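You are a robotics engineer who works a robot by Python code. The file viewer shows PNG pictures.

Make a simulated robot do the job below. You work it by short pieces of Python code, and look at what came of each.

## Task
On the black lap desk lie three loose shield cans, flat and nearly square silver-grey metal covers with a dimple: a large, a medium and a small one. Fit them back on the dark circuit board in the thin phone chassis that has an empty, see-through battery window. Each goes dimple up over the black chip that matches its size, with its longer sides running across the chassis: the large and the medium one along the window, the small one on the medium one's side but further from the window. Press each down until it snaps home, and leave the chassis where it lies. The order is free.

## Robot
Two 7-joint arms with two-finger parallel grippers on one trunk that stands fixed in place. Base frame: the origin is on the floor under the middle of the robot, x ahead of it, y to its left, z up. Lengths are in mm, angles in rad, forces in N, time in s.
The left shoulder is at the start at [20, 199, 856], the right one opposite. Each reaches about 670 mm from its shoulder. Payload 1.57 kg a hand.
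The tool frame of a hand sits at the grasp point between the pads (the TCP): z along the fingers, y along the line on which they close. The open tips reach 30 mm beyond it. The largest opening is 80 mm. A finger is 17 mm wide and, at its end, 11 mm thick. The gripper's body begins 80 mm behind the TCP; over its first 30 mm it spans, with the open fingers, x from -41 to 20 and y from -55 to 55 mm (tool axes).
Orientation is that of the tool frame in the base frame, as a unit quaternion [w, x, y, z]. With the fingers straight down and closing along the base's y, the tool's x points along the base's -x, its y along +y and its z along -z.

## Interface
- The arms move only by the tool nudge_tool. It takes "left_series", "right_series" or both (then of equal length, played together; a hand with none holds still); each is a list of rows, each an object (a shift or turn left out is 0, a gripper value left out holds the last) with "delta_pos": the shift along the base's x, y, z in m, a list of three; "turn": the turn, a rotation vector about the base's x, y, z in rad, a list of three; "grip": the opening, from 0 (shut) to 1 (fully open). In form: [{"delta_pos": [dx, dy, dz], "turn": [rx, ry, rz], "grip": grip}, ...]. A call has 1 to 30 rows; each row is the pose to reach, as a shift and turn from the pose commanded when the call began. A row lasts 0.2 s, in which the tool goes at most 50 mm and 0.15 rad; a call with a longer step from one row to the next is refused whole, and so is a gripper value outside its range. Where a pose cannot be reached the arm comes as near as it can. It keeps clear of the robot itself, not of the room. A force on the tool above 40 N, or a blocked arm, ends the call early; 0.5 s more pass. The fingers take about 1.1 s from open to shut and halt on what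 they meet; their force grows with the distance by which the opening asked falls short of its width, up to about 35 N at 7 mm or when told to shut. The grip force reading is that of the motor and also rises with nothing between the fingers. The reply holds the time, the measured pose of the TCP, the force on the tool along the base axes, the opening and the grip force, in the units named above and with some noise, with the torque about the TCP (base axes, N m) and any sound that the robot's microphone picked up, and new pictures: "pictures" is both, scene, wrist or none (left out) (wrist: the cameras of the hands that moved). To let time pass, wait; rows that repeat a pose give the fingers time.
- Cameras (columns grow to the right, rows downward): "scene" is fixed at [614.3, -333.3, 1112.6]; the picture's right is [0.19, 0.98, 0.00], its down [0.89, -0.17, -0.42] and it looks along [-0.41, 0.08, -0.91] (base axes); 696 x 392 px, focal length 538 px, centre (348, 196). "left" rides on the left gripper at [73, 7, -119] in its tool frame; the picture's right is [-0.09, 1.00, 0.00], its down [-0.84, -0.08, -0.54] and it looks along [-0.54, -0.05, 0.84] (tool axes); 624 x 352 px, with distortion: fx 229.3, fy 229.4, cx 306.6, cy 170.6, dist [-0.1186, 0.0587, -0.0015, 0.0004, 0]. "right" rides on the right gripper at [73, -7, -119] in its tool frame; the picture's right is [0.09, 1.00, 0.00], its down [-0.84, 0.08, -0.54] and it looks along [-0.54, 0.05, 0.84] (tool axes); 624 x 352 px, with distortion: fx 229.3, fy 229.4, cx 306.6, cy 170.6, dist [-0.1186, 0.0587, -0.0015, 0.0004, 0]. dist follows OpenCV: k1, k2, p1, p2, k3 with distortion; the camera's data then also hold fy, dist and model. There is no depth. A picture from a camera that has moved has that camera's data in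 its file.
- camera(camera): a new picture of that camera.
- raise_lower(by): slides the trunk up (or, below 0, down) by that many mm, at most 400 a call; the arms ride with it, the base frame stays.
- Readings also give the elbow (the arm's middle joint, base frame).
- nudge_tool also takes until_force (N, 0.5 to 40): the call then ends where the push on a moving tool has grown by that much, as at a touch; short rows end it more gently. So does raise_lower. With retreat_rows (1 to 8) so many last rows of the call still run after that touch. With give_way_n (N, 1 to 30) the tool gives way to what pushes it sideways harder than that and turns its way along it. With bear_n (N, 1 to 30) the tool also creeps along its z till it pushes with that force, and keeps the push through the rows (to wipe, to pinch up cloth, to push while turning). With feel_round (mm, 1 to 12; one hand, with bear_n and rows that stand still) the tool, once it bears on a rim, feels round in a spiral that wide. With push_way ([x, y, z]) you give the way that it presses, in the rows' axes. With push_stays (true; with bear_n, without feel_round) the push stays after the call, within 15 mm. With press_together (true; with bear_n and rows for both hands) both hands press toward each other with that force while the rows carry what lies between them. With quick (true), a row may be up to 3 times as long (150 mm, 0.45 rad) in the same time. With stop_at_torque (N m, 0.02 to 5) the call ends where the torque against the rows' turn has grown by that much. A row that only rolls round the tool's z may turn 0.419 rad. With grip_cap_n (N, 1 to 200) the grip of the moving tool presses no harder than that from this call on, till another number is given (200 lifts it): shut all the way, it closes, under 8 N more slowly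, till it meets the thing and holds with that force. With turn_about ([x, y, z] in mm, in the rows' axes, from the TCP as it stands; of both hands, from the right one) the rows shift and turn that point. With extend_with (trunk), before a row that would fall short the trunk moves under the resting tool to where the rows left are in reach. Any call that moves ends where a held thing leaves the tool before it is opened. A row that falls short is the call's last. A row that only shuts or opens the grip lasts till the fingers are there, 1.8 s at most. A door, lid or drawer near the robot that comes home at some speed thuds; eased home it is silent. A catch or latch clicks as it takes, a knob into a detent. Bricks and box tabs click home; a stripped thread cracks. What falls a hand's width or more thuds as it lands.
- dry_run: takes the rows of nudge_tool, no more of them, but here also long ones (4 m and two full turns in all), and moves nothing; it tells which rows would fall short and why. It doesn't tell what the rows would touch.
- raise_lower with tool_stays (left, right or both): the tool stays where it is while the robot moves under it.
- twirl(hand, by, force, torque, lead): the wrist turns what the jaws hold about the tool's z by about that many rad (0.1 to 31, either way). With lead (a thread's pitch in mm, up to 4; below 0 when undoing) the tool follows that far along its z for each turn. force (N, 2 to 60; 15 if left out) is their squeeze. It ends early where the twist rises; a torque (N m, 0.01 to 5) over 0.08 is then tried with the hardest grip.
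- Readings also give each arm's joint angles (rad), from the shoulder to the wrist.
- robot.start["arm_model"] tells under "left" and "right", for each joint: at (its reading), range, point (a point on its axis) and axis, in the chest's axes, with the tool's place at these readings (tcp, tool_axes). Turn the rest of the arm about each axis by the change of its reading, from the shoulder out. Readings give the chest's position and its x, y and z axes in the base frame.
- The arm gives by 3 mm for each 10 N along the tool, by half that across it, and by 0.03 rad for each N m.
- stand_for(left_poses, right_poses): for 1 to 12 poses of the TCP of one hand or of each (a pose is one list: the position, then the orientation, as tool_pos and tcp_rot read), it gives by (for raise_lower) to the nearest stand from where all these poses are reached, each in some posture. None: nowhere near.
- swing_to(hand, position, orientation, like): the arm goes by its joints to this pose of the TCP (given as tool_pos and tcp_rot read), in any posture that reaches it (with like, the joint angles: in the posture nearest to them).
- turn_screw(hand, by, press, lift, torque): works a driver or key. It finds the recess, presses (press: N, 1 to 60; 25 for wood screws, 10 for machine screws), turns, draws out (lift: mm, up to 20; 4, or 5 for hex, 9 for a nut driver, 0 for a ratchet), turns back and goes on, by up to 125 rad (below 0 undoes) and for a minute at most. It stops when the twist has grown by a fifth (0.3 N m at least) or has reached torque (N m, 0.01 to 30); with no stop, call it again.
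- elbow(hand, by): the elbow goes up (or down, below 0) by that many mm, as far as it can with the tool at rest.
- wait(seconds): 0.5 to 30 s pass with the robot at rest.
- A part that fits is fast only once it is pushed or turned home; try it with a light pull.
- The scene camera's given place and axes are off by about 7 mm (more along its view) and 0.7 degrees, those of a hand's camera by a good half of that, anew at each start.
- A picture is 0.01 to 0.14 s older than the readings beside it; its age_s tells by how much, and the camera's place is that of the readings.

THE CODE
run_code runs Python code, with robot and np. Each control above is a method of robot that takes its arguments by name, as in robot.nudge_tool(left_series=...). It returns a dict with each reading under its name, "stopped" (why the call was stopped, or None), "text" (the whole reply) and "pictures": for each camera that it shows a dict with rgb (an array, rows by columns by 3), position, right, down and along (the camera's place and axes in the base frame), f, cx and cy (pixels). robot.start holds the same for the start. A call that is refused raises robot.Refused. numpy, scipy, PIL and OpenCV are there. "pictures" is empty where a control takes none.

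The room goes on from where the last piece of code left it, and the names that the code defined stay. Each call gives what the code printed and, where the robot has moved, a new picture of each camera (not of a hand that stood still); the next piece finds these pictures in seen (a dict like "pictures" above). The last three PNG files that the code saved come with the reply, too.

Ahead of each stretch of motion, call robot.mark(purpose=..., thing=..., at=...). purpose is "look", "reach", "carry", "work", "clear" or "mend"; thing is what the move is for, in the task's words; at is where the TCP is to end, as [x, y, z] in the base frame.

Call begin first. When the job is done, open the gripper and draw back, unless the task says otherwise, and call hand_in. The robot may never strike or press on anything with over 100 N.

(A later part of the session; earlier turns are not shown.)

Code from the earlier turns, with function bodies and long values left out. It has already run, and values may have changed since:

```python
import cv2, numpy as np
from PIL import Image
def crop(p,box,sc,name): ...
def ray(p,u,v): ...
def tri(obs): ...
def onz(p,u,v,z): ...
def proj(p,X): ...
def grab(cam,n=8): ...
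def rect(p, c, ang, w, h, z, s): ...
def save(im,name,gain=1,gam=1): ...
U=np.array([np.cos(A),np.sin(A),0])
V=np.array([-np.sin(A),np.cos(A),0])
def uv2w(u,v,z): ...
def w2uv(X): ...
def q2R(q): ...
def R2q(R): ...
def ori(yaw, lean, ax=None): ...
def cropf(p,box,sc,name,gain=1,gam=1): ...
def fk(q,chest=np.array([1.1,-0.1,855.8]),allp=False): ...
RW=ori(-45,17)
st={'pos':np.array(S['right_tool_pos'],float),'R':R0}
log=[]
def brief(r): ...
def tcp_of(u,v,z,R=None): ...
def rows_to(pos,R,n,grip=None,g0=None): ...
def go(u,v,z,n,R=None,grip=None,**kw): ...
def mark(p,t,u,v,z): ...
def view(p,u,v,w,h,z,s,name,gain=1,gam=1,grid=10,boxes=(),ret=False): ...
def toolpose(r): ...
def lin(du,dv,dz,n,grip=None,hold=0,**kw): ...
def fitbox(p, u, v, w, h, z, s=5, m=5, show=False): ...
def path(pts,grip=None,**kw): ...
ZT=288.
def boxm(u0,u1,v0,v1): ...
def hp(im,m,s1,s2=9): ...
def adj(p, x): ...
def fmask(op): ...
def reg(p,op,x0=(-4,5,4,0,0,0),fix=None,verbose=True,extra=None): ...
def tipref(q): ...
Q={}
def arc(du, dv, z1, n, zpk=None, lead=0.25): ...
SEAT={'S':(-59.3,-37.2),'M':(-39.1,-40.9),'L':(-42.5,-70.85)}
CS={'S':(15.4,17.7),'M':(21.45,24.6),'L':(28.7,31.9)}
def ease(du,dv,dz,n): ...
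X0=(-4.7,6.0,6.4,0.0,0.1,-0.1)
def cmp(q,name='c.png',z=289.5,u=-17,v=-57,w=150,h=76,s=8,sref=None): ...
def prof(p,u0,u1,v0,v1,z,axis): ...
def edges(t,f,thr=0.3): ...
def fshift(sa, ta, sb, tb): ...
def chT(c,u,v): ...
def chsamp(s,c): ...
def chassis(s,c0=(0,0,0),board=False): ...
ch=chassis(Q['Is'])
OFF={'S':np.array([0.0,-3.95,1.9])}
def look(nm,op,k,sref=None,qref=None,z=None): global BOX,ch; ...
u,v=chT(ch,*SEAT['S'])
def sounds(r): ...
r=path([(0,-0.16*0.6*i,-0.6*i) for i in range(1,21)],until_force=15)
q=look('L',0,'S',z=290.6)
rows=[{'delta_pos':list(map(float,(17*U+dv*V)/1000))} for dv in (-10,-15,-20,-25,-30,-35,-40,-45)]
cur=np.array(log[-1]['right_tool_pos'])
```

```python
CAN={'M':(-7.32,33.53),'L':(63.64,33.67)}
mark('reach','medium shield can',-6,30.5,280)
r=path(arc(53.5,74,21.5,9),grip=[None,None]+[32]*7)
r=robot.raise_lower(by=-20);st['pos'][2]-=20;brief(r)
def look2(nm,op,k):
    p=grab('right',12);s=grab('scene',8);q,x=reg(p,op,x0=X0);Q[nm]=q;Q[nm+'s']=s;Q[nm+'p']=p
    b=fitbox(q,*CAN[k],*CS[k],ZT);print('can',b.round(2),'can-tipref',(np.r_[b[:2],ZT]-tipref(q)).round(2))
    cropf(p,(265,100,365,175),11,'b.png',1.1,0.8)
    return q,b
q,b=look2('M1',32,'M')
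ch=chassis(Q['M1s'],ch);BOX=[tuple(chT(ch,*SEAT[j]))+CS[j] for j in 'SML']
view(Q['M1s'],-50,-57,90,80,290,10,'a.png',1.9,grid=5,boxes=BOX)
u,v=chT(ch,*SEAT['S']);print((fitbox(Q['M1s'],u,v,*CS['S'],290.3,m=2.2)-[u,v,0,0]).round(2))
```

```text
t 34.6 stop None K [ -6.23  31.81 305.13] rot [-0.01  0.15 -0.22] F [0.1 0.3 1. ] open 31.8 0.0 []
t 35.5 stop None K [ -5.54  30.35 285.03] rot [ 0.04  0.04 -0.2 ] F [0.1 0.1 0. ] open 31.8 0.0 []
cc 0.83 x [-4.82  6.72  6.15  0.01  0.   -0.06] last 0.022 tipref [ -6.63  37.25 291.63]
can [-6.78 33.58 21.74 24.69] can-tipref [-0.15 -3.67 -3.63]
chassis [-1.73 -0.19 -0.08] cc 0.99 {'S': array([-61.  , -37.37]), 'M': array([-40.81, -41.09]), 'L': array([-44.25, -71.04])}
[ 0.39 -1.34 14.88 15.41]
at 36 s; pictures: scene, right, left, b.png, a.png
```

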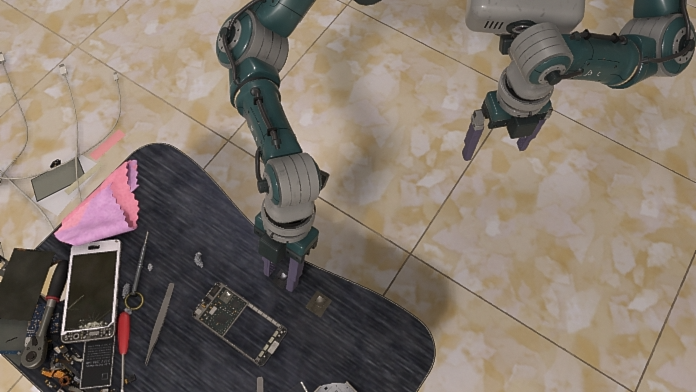

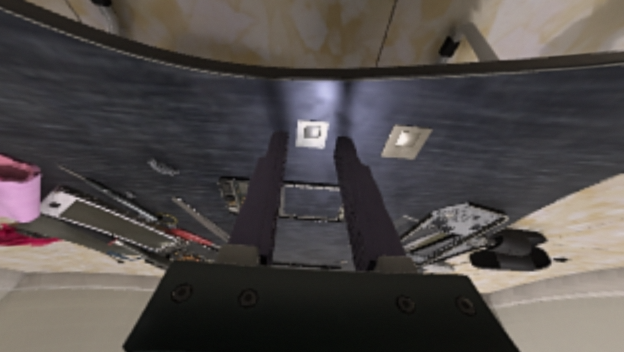

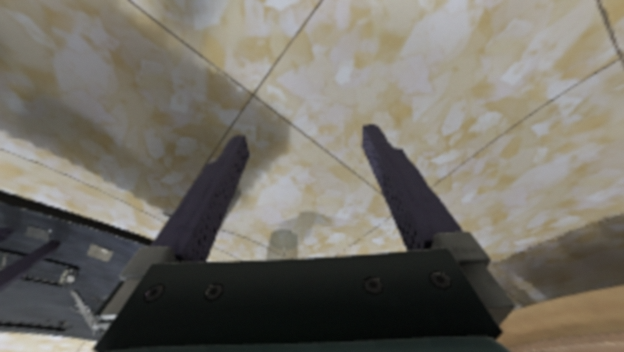

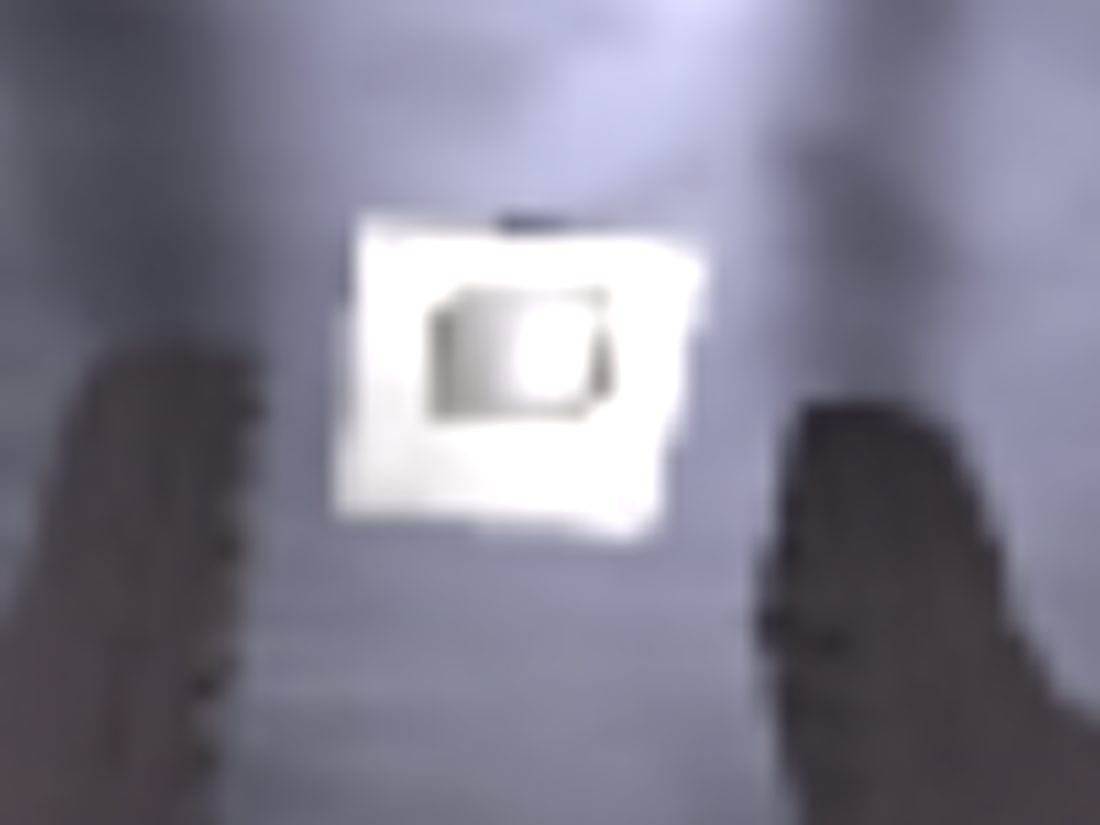

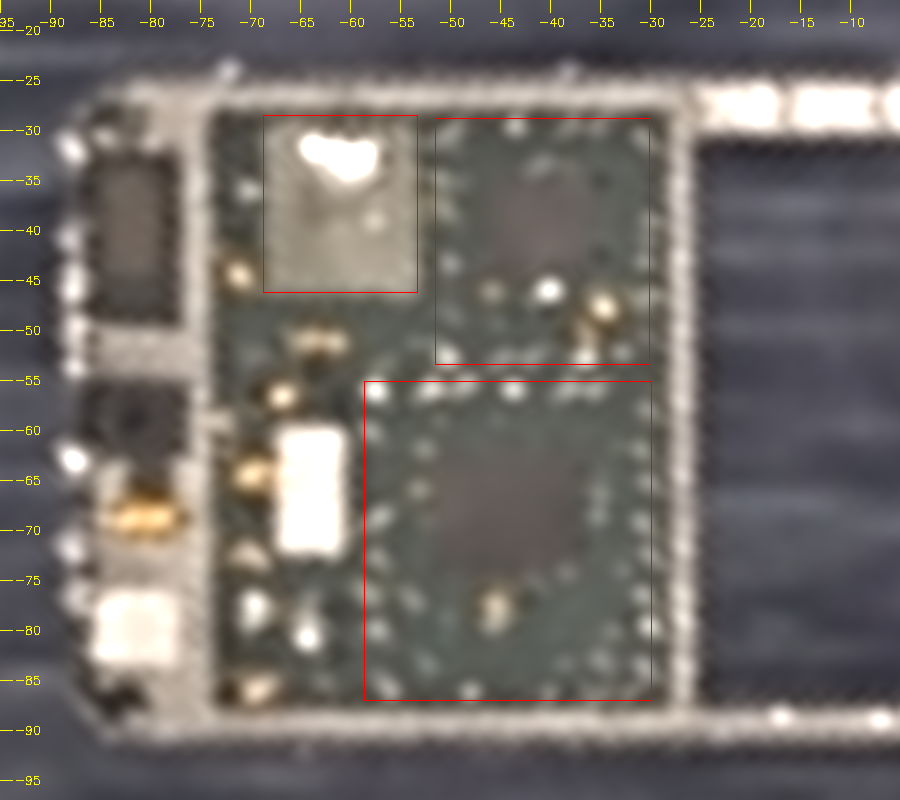

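```python
r=path([(0,0,-1.5),(0,0,-3.2),(0,0,-4.2)]+[(0,0,-4.2-.4*i) for i in range(1,12)],until_force=2.0)
r=path([(0,0,-.2),(0,0,-.3),(0,0,-.3)],grip=0,grip_cap_n=10)
q,b=look2('M2',21,'M')
```

```text
t 37.7 stop stopped in row 8 (right hand): the force on the tool changed by as much as was asked; the commanded pose now lies on the row's line, as far along as the tool got K [ -6.09  30.96 279.43] rot [-0.01  0.15 -0.22] F [-0.1  0.4 -0.2] open 31.8 0.0 []
t 39.4 stop None K [ -6.22  30.76 279.43] rot [-0.12  0.12 -0.11] F [ 1.1 -0.7  2.8] open 20.5 10.0 []
cc 0.82 x [-4.83  7.55  6.52 -0.12 -0.08  0.14] last 0.038 tipref [ -6.81  37.15 286.01]
can [-6.67 33.45 21.86 24.72] can-tipref [ 0.14 -3.7   1.99]
at 39 s; pictures: scene, right, b.png
```

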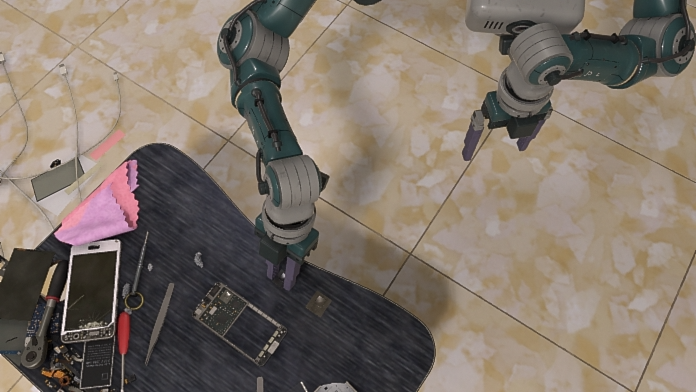

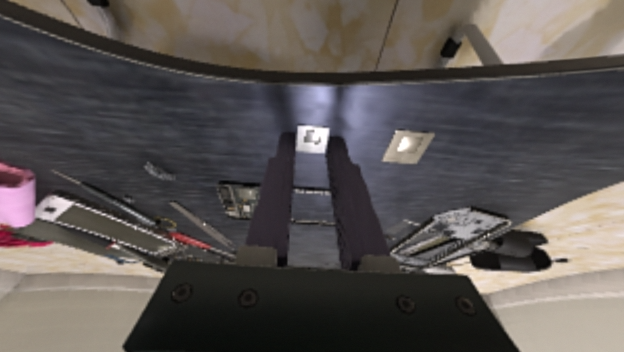

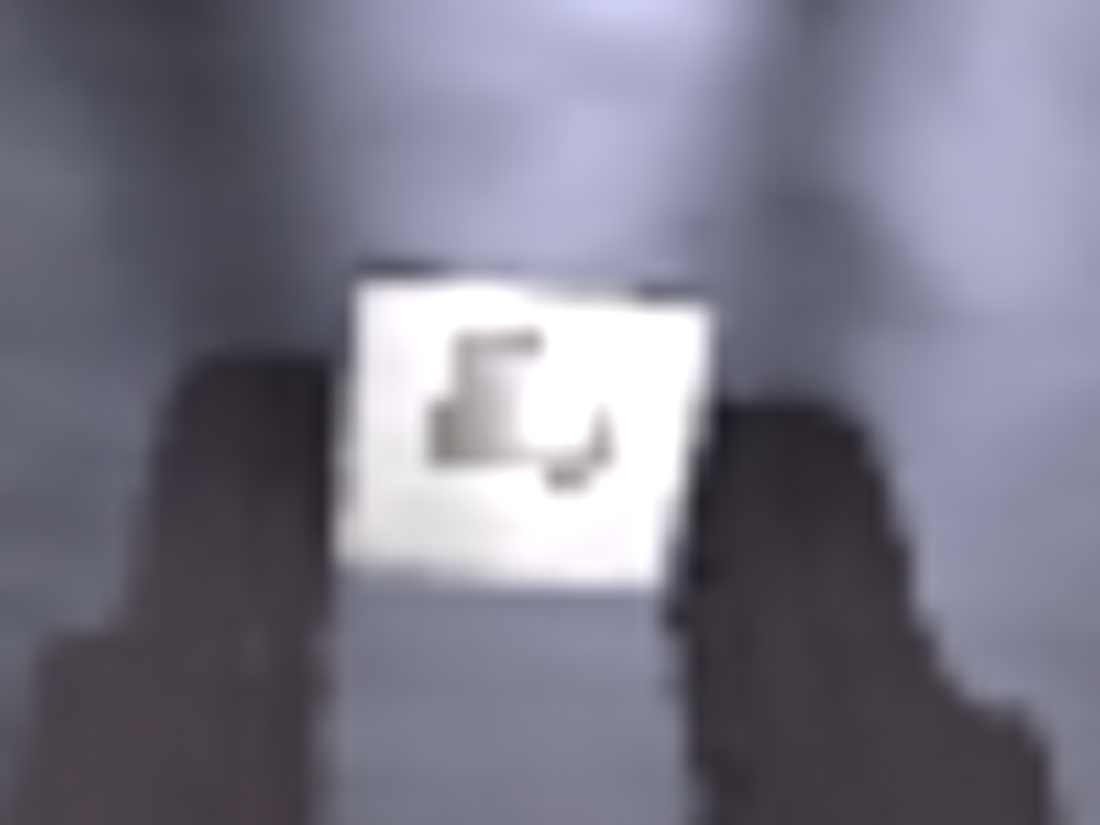

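```python
OFF['M']=np.array([-0.4,-3.7,2.0])
mark('carry','medium shield can',-39.5,-43,283.5)
r=path(arc(-33.6,-73.6,7.3,11,zpk=17))
q=look('M3',21,'M',Q['M2s'],Q['M2'])
```

```text
t 41.9 stop None K [-38.52 -41.96 288.32] rot [ 0.09 -0.04 -0.04] F [-0.7 -0.  -0.9] open 20.5 10.3 []
cc 0.71 x [-2.41  6.45  5.64  0.    0.64 -0.35] last 0.044 tipref [-38.28 -36.3  294.34]
chassis [-1.73 -0.2  -0.07] cc 0.96 {'S': array([-61.01, -37.38]), 'M': array([-40.81, -41.11]), 'L': array([-44.25, -71.05])}
can - seat: by hand cam [2.13 1.11] by scene [0.51 0.24] 0.922 box [ 0.41 -3.68 22.31 24.86]
at 42 s; pictures: scene, right, a.png, b.png
```

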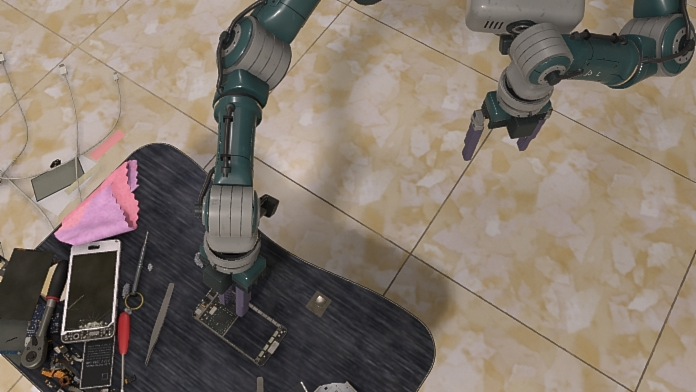

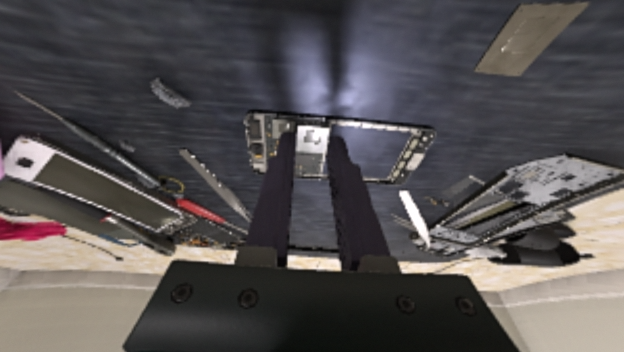

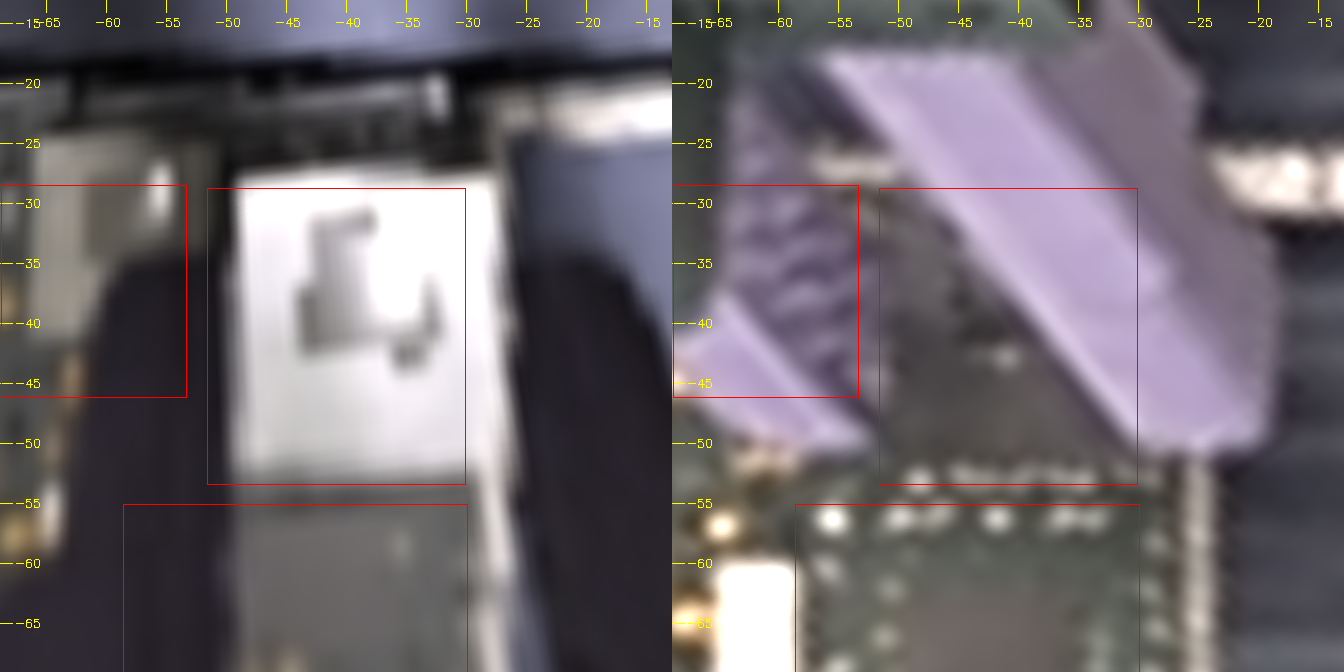

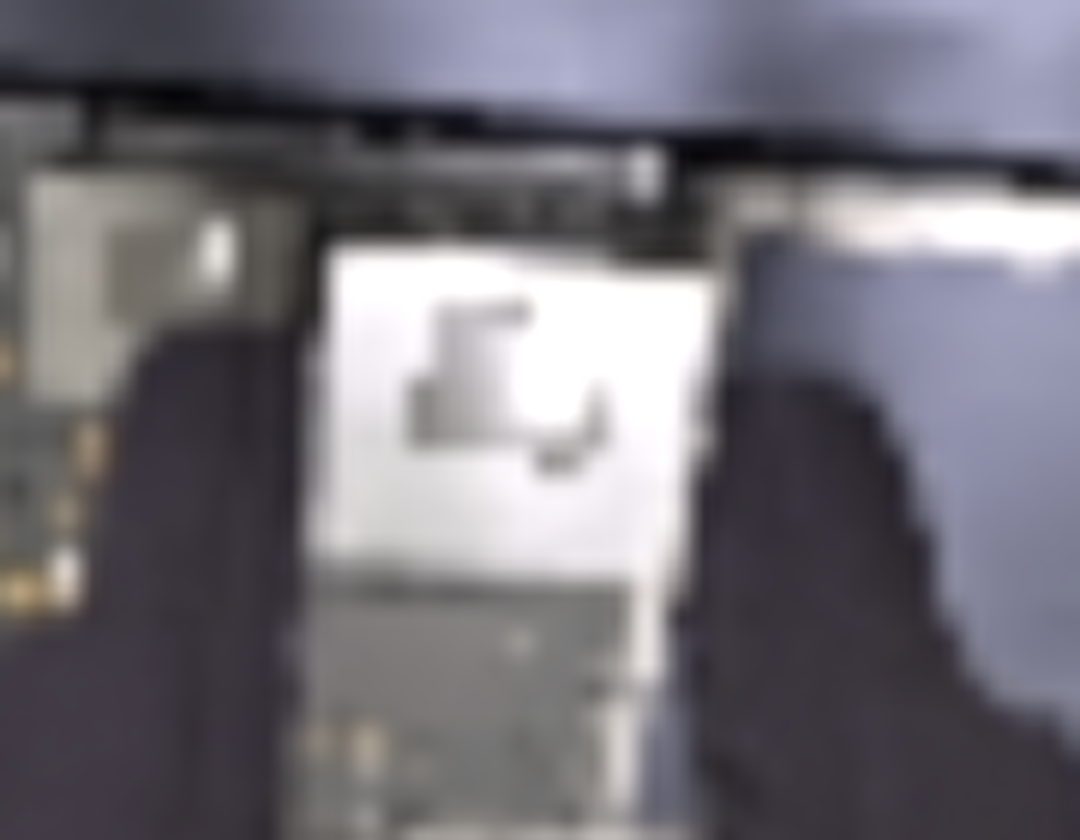

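```python
scM=Q['M1s']
qf,x=reg(Q['M3p'],21,x0=(-4.5,6.3,6.2,-0.15,0.1,0),fix=True)
def checks(q):
    for nm,p in (('scene',scM),('hand',q)):
        print(nm,'S u',edges(*prof(p,-73,-50,-37,-30,290.3,'u'),.4),'S v',edges(*prof(p,-68,-64.5,-50,-22,290.3,'v'),.4))
        print('   left',edges(*prof(p,-92,-71,-48,-34,289.2,'u'),.4),'bar',edges(*prof(p,-32,-20,-84,-62,289.2,'u'),.4),'rail',edges(*prof(p,-22,5,-35,-18,289.2,'v')))
checks(Q['M3']);checks(qf)
cmp(Q['M3'],sref=scM)
```

```text
cc 0.72 x [-3.46  6.24  5.36 -0.15  0.1   0.  ] last 0.006 tipref [-39.31 -36.49 294.1 ]
scene S u [(-68.19, '+'), (-64.31, '+'), (-61.56, '+'), (-57.56, '-'), (-53.31, '-')] S v [(-25.44, '+'), (-27.56, '-'), (-29.56, '+'), (-46.56, '-')]
   left [(-89.06, '+'), (-86.94, '-'), (-76.94, '+'), (-74.31, '-')] bar [(-27.94, '+'), (-25.94, '-')] rail [(-25.44, '+'), (-30.19, '-')]
hand S u [(-72.56, '-'), (-66.94, '+'), (-56.81, '+'), (-55.06, '-')] S v [(-24.19, '+'), (-29.19, '+'), (-46.69, '-')]
   left [(-87.69, '+'), (-85.69, '-'), (-75.69, '+'), (-73.31, '-')] bar [(-27.56, '+'), (-25.06, '-')] rail [(-22.56, '-'), (-25.44, '+'), (-30.06, '-')]
scene S u [(-68.19, '+'), (-64.31, '+'), (-61.56, '+'), (-57.56, '-'), (-53.31, '-')] S v [(-25.44, '+'), (-27.56, '-'), (-29.56, '+'), (-46.56, '-')]
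   left [(-89.06, '+'), (-86.94, '-'), (-76.94, '+'), (-74.31, '-')] bar [(-27.94, '+'), (-25.94, '-')] rail [(-25.44, '+'), (-30.19, '-')]
hand S u [(-67.94, '+'), (-57.81, '+'), (-55.94, '-'), (-50.44, '+')] S v [(-24.06, '+'), (-29.06, '+'), (-46.56, '-')]
   left [(-88.31, '+'), (-86.44, '-'), (-76.44, '+'), (-74.19, '-')] bar [(-28.31, '+'), (-25.94, '-')] rail [(-22.56, '-'), (-25.44, '+'), (-30.06, '-')]
at 42 s; pictures: c.png
```

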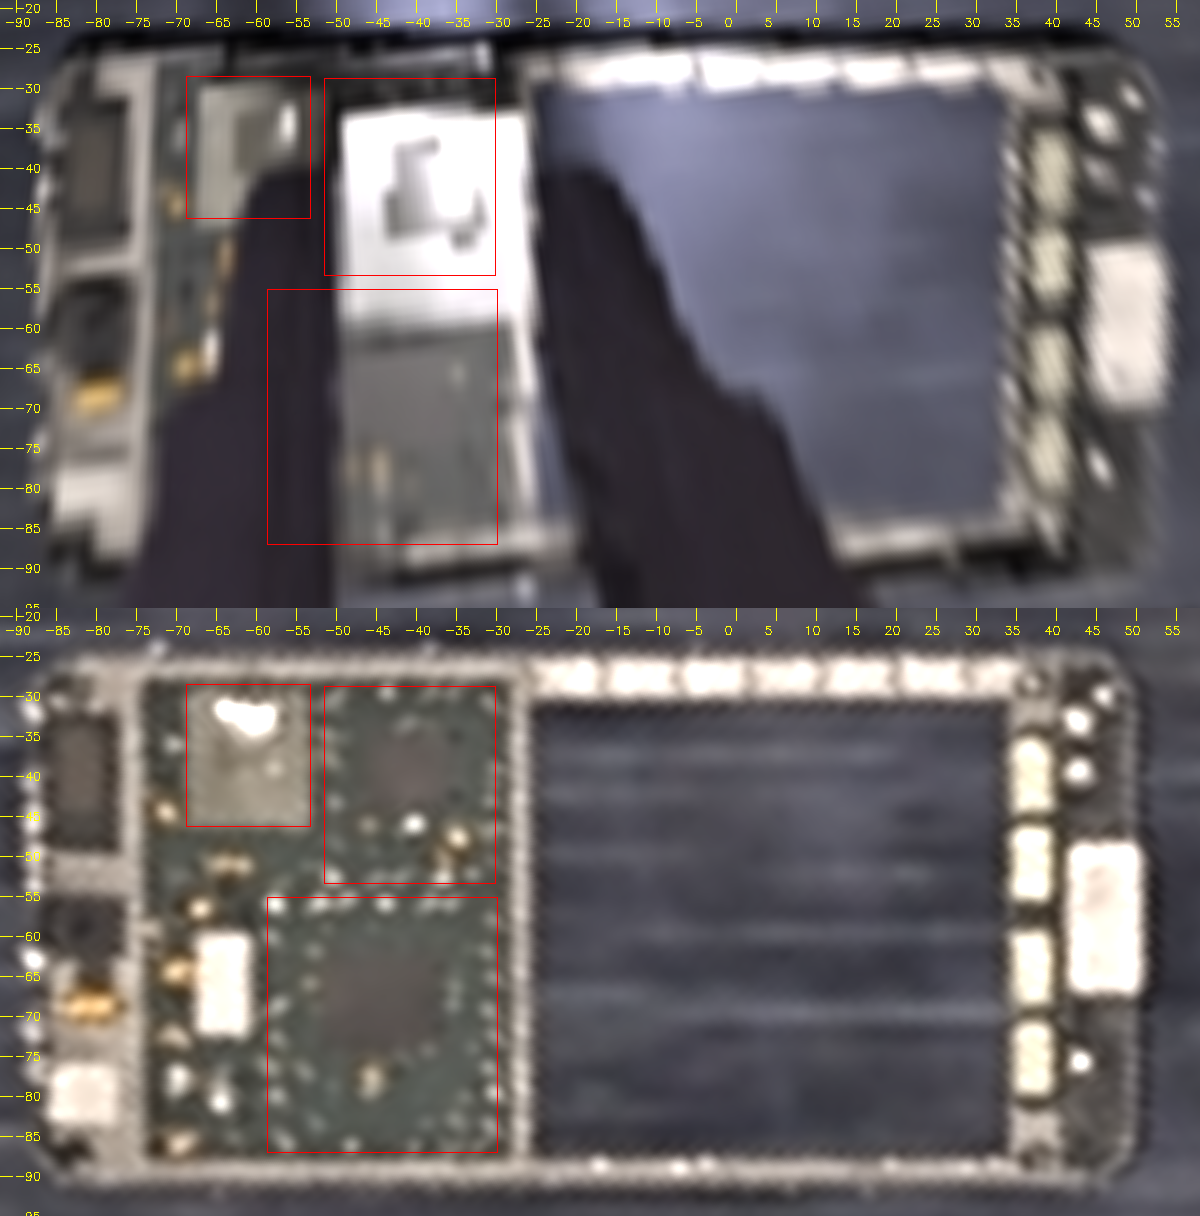

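```python
def look3(nm,op,k,off):
    global ch,BOX
    p=grab('right',12);s=grab('scene',8)
    q1,x=reg(p,op,x0=X0)
    q,x=reg(p,op,x0=(-4.5,6.3,6.2,x[3],0.1,0),fix=True);Q[nm]=q;Q[nm+'s']=s;Q[nm+'p']=p
    ch=chassis(s,ch);BOX=[tuple(chT(ch,*SEAT[j]))+CS[j] for j in 'SML']
    u,v=chT(ch,*SEAT[k]);t=tipref(q);c=t+off
    print('can - seat',(c[:2]-[u,v]).round(2),'box',(fitbox(q,*c[:2],*CS[k],c[2])-[t[0],t[1],0,0]).round(2))
    checks(q)
    a=view(q,u,v,56,56,c[2],12,None,1.1,grid=5,boxes=BOX,ret=True);b=view(s,u,v,56,56,c[2],12,None,2.2,grid=5,boxes=BOX,ret=True)
    Image.fromarray(np.hstack([a,b])).save('a.png')
    return q
r=path([(-.5,-.3,-.7),(-1.1,-.65,-1.8),(-1.4,-.8,-2.8),(-1.4,-.8,-3.4)])
q=look3('M4',21,'M',np.array([.14,-3.7,2.0]))
```

```text
t 42.8 stop None K [-41.39 -43.36 284.83] rot [-0.01 -0.08 -0.03] F [ 0.1 -0.1  0.4] open 20.5 10.3 []
cc 0.70 x [-3.54  5.49  6.92 -0.11  0.37 -0.28] last 0.062 tipref [-40.68 -37.91 291.01]
cc 0.70 x [-4.07  5.37  6.78 -0.11  0.1   0.  ] last 0.005 tipref [-41.2  -38.01 290.88]
chassis [-2.59 -0.67  0.3 ] cc 0.96 {'S': array([-61.99, -37.95]), 'M': array([-41.77, -41.54]), 'L': array([-45.01, -71.51])}
can - seat [ 0.7  -0.17] box [ 0.23 -3.61 21.74 24.8 ]
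scene S u [(-68.19, '+'), (-64.31, '+'), (-61.56, '+'), (-57.56, '-'), (-53.31, '-')] S v [(-25.44, '+'), (-27.56, '-'), (-29.56, '+'), (-46.56, '-')]
   left [(-89.06, '+'), (-86.94, '-'), (-76.94, '+'), (-74.31, '-')] bar [(-27.94, '+'), (-25.94, '-')] rail [(-25.44, '+'), (-30.19, '-')]
hand S u [(-69.31, '+'), (-53.44, '-'), (-51.94, '+')] S v [(-24.69, '+'), (-29.69, '+'), (-47.06, '-')]
   left [(-89.56, '+'), (-87.69, '-'), (-77.56, '+'), (-75.44, '-')] bar [(-29.44, '+'), (-26.69, '-')] rail [(-22.81, '-'), (-25.69, '+'), (-30.31, '-')]
at 43 s; pictures: scene, right, a.png
```

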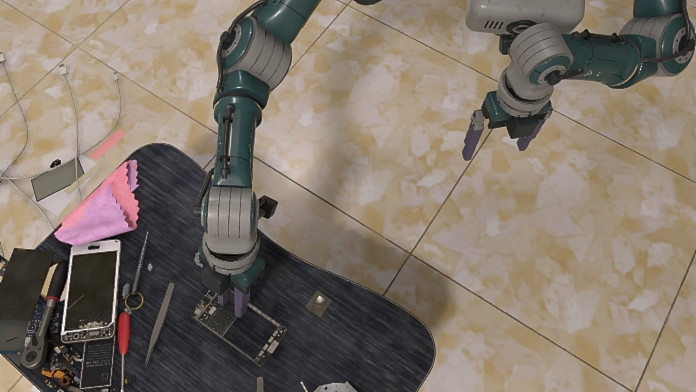

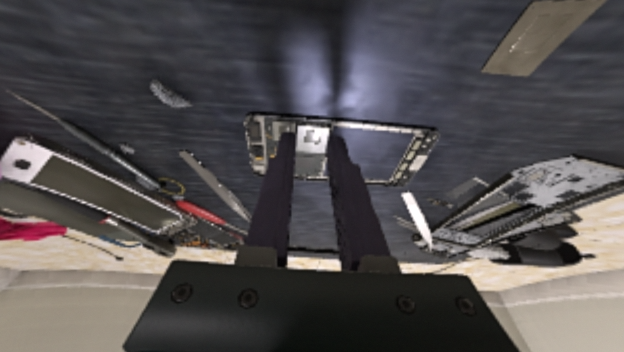

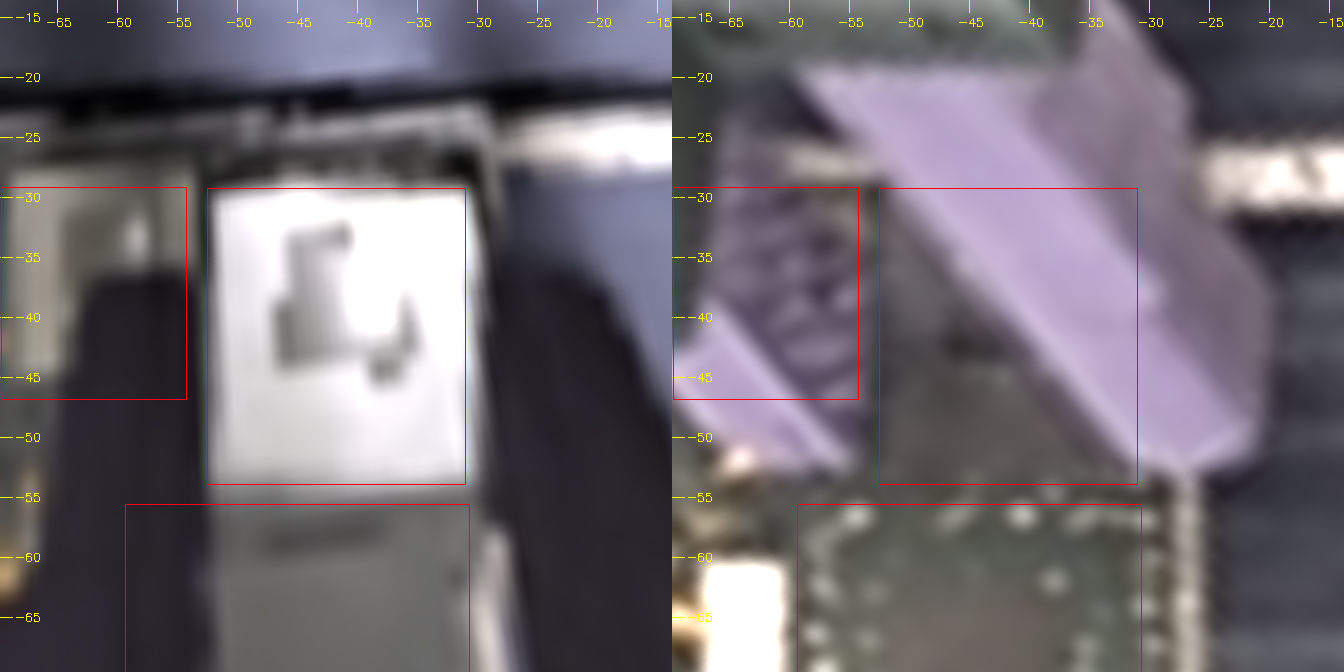

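```python
r=path([(-.5,.1,-.2),(-.5,.1,-.6),(-.5,.1,-.7),(-.5,.1,-.7),(-.5,.1,-.7),(-.5,.1,1.5),(-.5,-1,4),(-.5,-2,5)],grip=[None,None,25,25,25,25,25,25])
print(sounds(r))
q=look3('M5',25,'M',np.array([.14,-3.7,2.0]))
u,v=chT(ch,*SEAT['M'])
for z in (290.5,291.5,292.5): print(z,(fitbox(q,u,v,*CS['M'],z,m=2.5)-[u,v,0,0]).round(2))
def both(nm,k,z):
    u,v=chT(ch,*SEAT[k])
    a=view(Q[nm],u,v,56,56,z,12,None,1.1,grid=5,boxes=BOX,ret=True);b=view(Q[nm+'s'],u,v,56,56,z,12,None,2.4,grid=5,boxes=BOX,ret=True)
    Image.fromarray(np.hstack([a,b])).save('a.png')
both('M5','M',291.3)
```

```text
t 45.2 stop None K [-40.9  -44.7  289.23] rot [-0.01 -0.08 -0.03] F [-0.1  0.8 -0.6] open 24.9 0.1 []
[]
cc 0.71 x [-4.04  6.27  5.42 -0.17  0.38 -0.3 ] last 0.038 tipref [-41.84 -39.75 294.83]
cc 0.71 x [-4.51  6.14  5.25 -0.17  0.1   0.  ] last 0.002 tipref [-42.3  -39.86 294.68]
chassis [-2.96 -0.62  0.31] cc 0.95 {'S': array([-62.35, -37.89]), 'M': array([-42.13, -41.48]), 'L': array([-45.37, -71.45])}
can - seat [-0.02 -2.08] box [ 1.63 -3.04 23.57 26.24]
scene S u [(-68.19, '+'), (-64.31, '+'), (-61.56, '+'), (-57.56, '-'), (-53.31, '-')] S v [(-25.44, '+'), (-27.56, '-'), (-29.56, '+'), (-46.56, '-')]
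   left [(-89.06, '+'), (-86.94, '-'), (-76.94, '+'), (-74.31, '-')] bar [(-27.94, '+'), (-25.94, '-')] rail [(-25.44, '+'), (-30.19, '-')]
hand S u [(-69.44, '+'), (-59.31, '+'), (-57.69, '-'), (-54.81, '-'), (-52.06, '+')] S v [(-22.81, '-'), (-25.94, '+'), (-29.19, '+'), (-44.31, '-')]
   left [(-89.94, '+'), (-88.19, '-'), (-78.56, '+'), (-75.69, '-')] bar [(-29.69, '+'), (-27.31, '-')] rail [(-22.69, '-'), (-25.56, '+'), (-29.94, '-')]
290.5 [ 0.85 -0.96 21.59 25.03]
291.5 [ 0.82 -0.13 21.51 24.88]
292.5 [ 0.82  0.7  21.49 24.72]
at 45 s; pictures: scene, right, a.png
```

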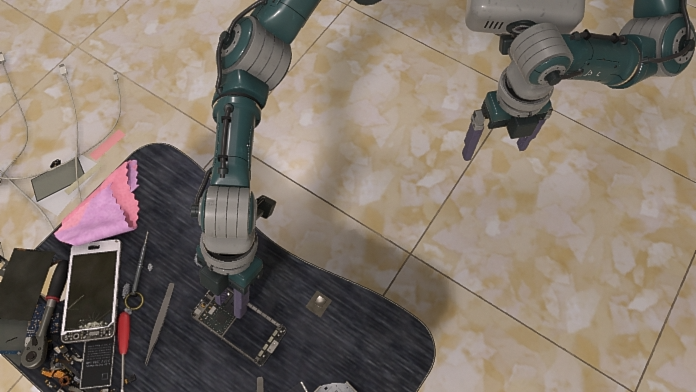

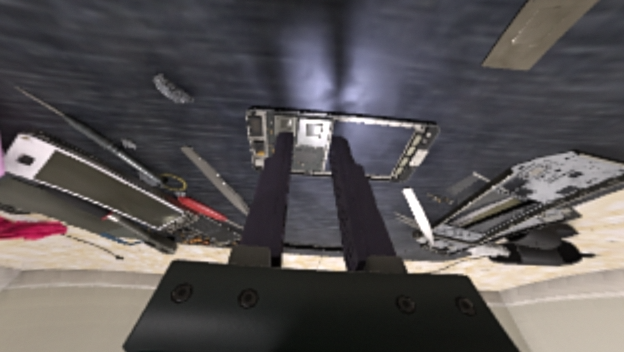

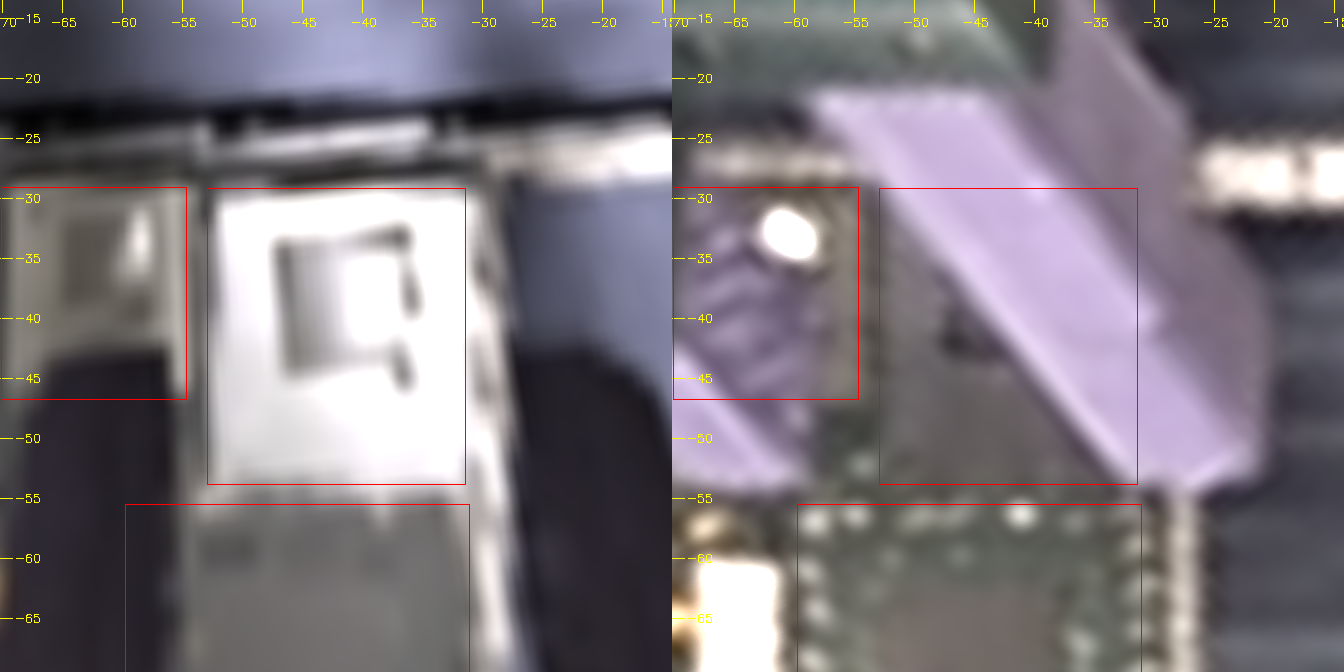

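```python
mark('work','medium shield can',-40.5,-46,284)
r=path(ease(0.3,-1.2,-1.3,3),grip=0)
r=path([(0,-0.05*0.6*i,-0.6*i) for i in range(1,23)],until_force=15)
print(sounds(r))
q=look3('M6',0,'M',np.array([.14,0,1.0]))
```

```text
t 47.2 stop None K [-40.26 -46.19 288.03] rot [-0.01 -0.08 -0.03] F [-0.1  0.9 -0.1] open 0.1 27.0 []
t 51.1 stop stopped in row 17 (right hand): the force on the tool changed by as much as was asked; the commanded pose now lies on the row's line, as far along as the tool got K [-40.05 -46.4  282.93] rot [-0.01 -0.08 -0.03] F [ 2.1 -0.6  1.4] open 0.1 27.2 []
['heard: snap', "stopped in row 17 (right hand): the force on the tool changed by as much as was asked; the commanded pose now lies on the row's line, as far along as the tool got"]
cc 0.78 x [-5.4   6.62  5.91 -0.25  0.14 -0.15] last 0.01 tipref [-41.74 -41.53 289.8 ]
cc 0.77 x [-5.42  6.56  5.83 -0.25  0.1   0.  ] last 0.0 tipref [-41.76 -41.58 289.73]
chassis [-2.8  -0.95  0.41] cc 0.95 {'S': array([-62.22, -38.25]), 'M': array([-42.  , -41.81]), 'L': array([-45.18, -71.78])}
can - seat [0.37 0.23] box [-0.23  0.31 23.97 23.76]
scene S u [(-68.19, '+'), (-64.31, '+'), (-61.56, '+'), (-57.56, '-'), (-53.31, '-')] S v [(-25.44, '+'), (-27.56, '-'), (-29.56, '+'), (-46.56, '-')]
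   left [(-89.06, '+'), (-86.94, '-'), (-76.94, '+'), (-74.31, '-')] bar [(-27.94, '+'), (-25.94, '-')] rail [(-25.44, '+'), (-30.19, '-')]
hand S u [(-69.69, '+'), (-54.06, '-'), (-52.56, '+')] S v [(-22.69, '-'), (-25.69, '+'), (-27.44, '-'), (-30.56, '+'), (-47.56, '-')]
   left [(-89.81, '+'), (-88.19, '-'), (-78.56, '+'), (-75.81, '-')] bar [(-24.31, '+')] rail [(-22.94, '-'), (-25.81, '+'), (-30.19, '-')]
at 51 s; pictures: scene, right, a.png
```

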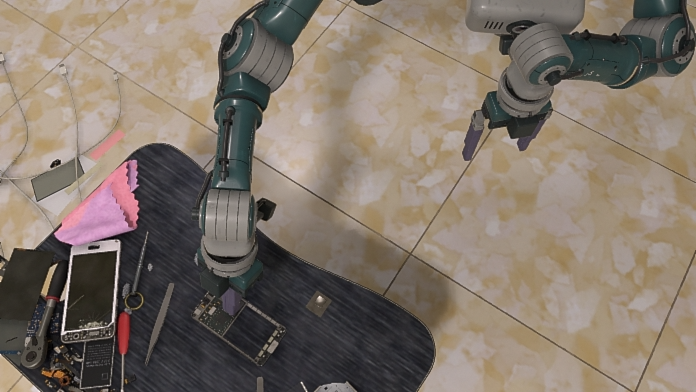

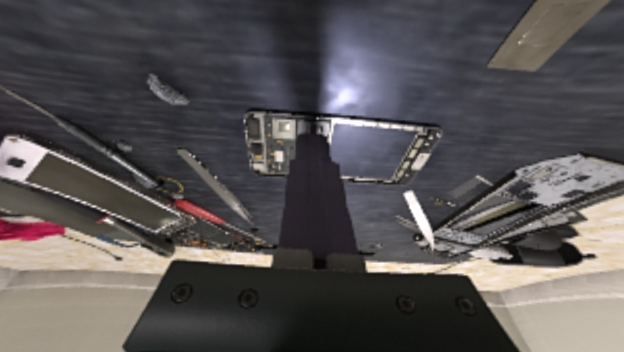

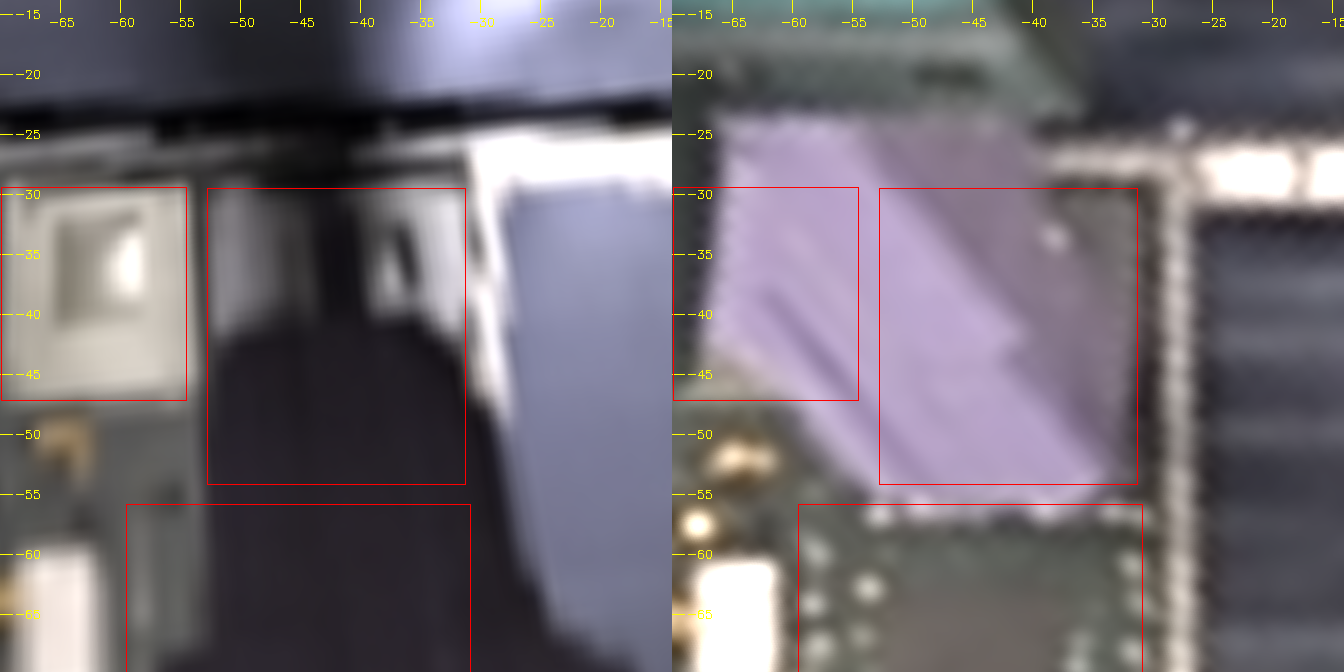

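```python
mark('reach','large shield can',65,30.8,280)
r=path(arc(105.4,79,21.5,10),grip=[None,None]+[39]*8)
r=robot.raise_lower(by=-20);st['pos'][2]-=20;brief(r)
q,b=look2('L1',39,'L')
ch=chassis(Q['L1s'],ch);BOX=[tuple(chT(ch,*SEAT[j]))+CS[j] for j in 'SML']
scM=Q['L1s'];chM=ch.copy()
view(scM,-50,-57,90,80,290,10,'a.png',1.9,grid=5,boxes=BOX)
```

```text
t 53.3 stop None K [ 64.53  33.57 305.13] rot [-0.02 -0.07  0.07] F [ 0.2 -0.5 -1.1] open 39.0 0.0 []
t 54.3 stop None K [ 63.62  32.65 285.53] rot [-0.03 -0.09 -0.07] F [ 0.3  0.7 -0.1] open 39.0 0.1 []
cc 0.86 x [-4.71  6.61  7.04 -0.39  0.16 -0.11] last 0.117 tipref [ 64.02  38.58 289.77]
can [63.57 33.84 29.14 32.26] can-tipref [-0.45 -4.74 -1.77]
chassis [-2.89 -0.76  0.36] cc 0.99 {'S': array([-62.3 , -38.05]), 'M': array([-42.08, -41.62]), 'L': array([-45.29, -71.59])}
at 54 s; pictures: scene, right, left, b.png, a.png
```

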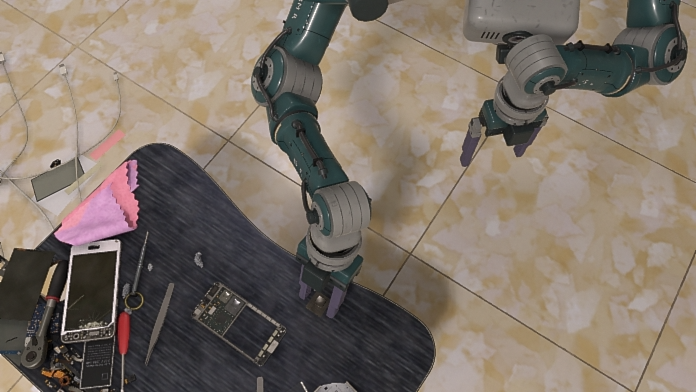

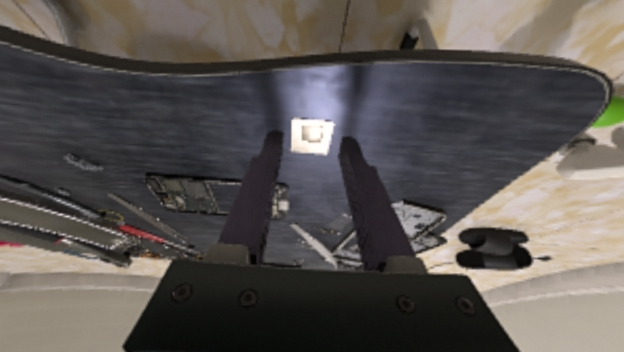

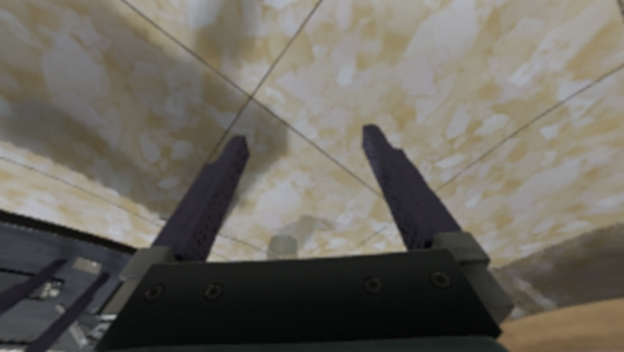

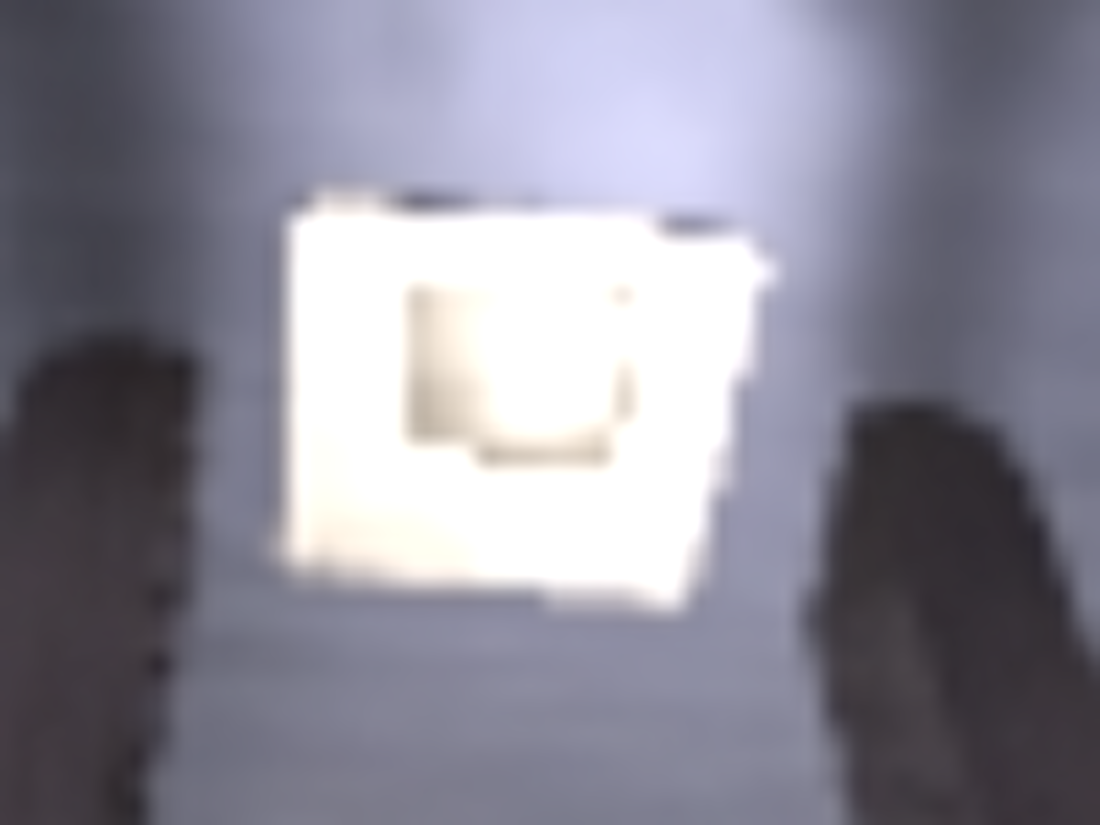

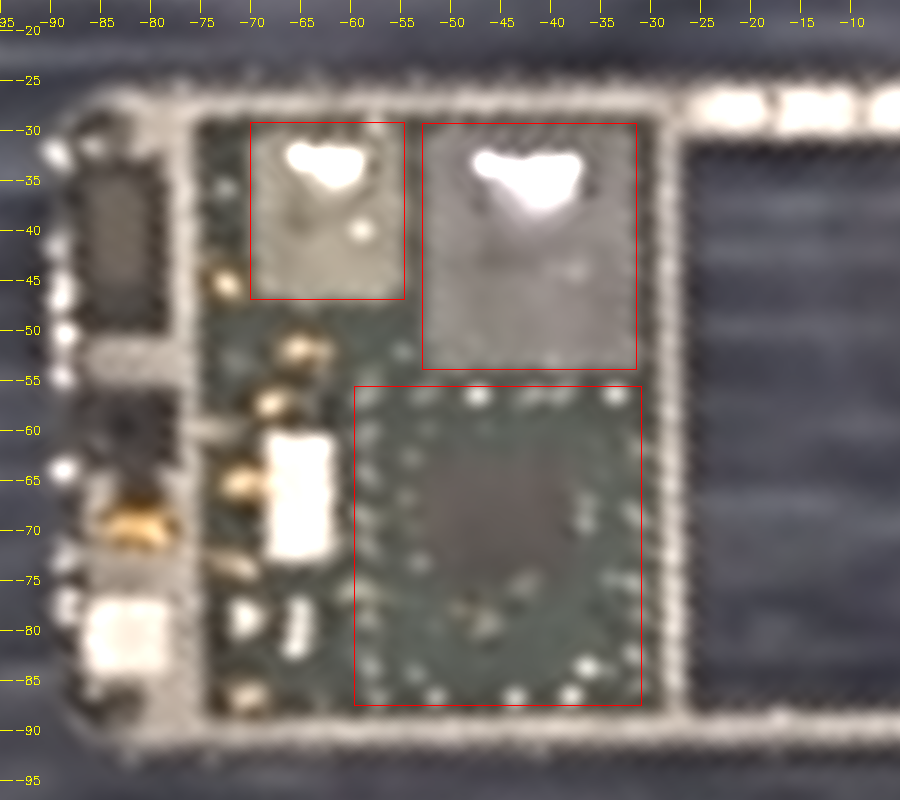

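```python
r=path([(-.3,-.4,-1.2),(-.5,-.7,-2.4)]+[(-.5,-.7,-2.4-.4*i) for i in range(1,14)],until_force=2.0)
r=path([(0,0,-.15),(0,0,-.2),(0,0,-.2)],grip=0,grip_cap_n=10)
q,b=look2('L2',28,'L')
```

```text
t 56.8 stop stopped in row 10 (right hand): the force on the tool changed by as much as was asked; the commanded pose now lies on the row's line, as far along as the tool got K [ 63.41  31.59 279.73] rot [-0.03 -0.09 -0.07] F [ 1.3  0.4 -0.1] open 39.0 0.1 []
t 58.7 stop None K [ 63.32  31.63 279.73] rot [ 0.05  0.06 -0.05] F [-0.4  0.3  0.2] open 27.5 9.6 []
cc 0.83 x [-3.23  6.21  6.39 -0.33 -0.13 -0.01] last 0.118 tipref [ 62.96  38.59 286.13]
can [63.15 33.83 29.29 32.26] can-tipref [ 0.19 -4.76  1.87]
at 59 s; pictures: scene, right, b.png
```

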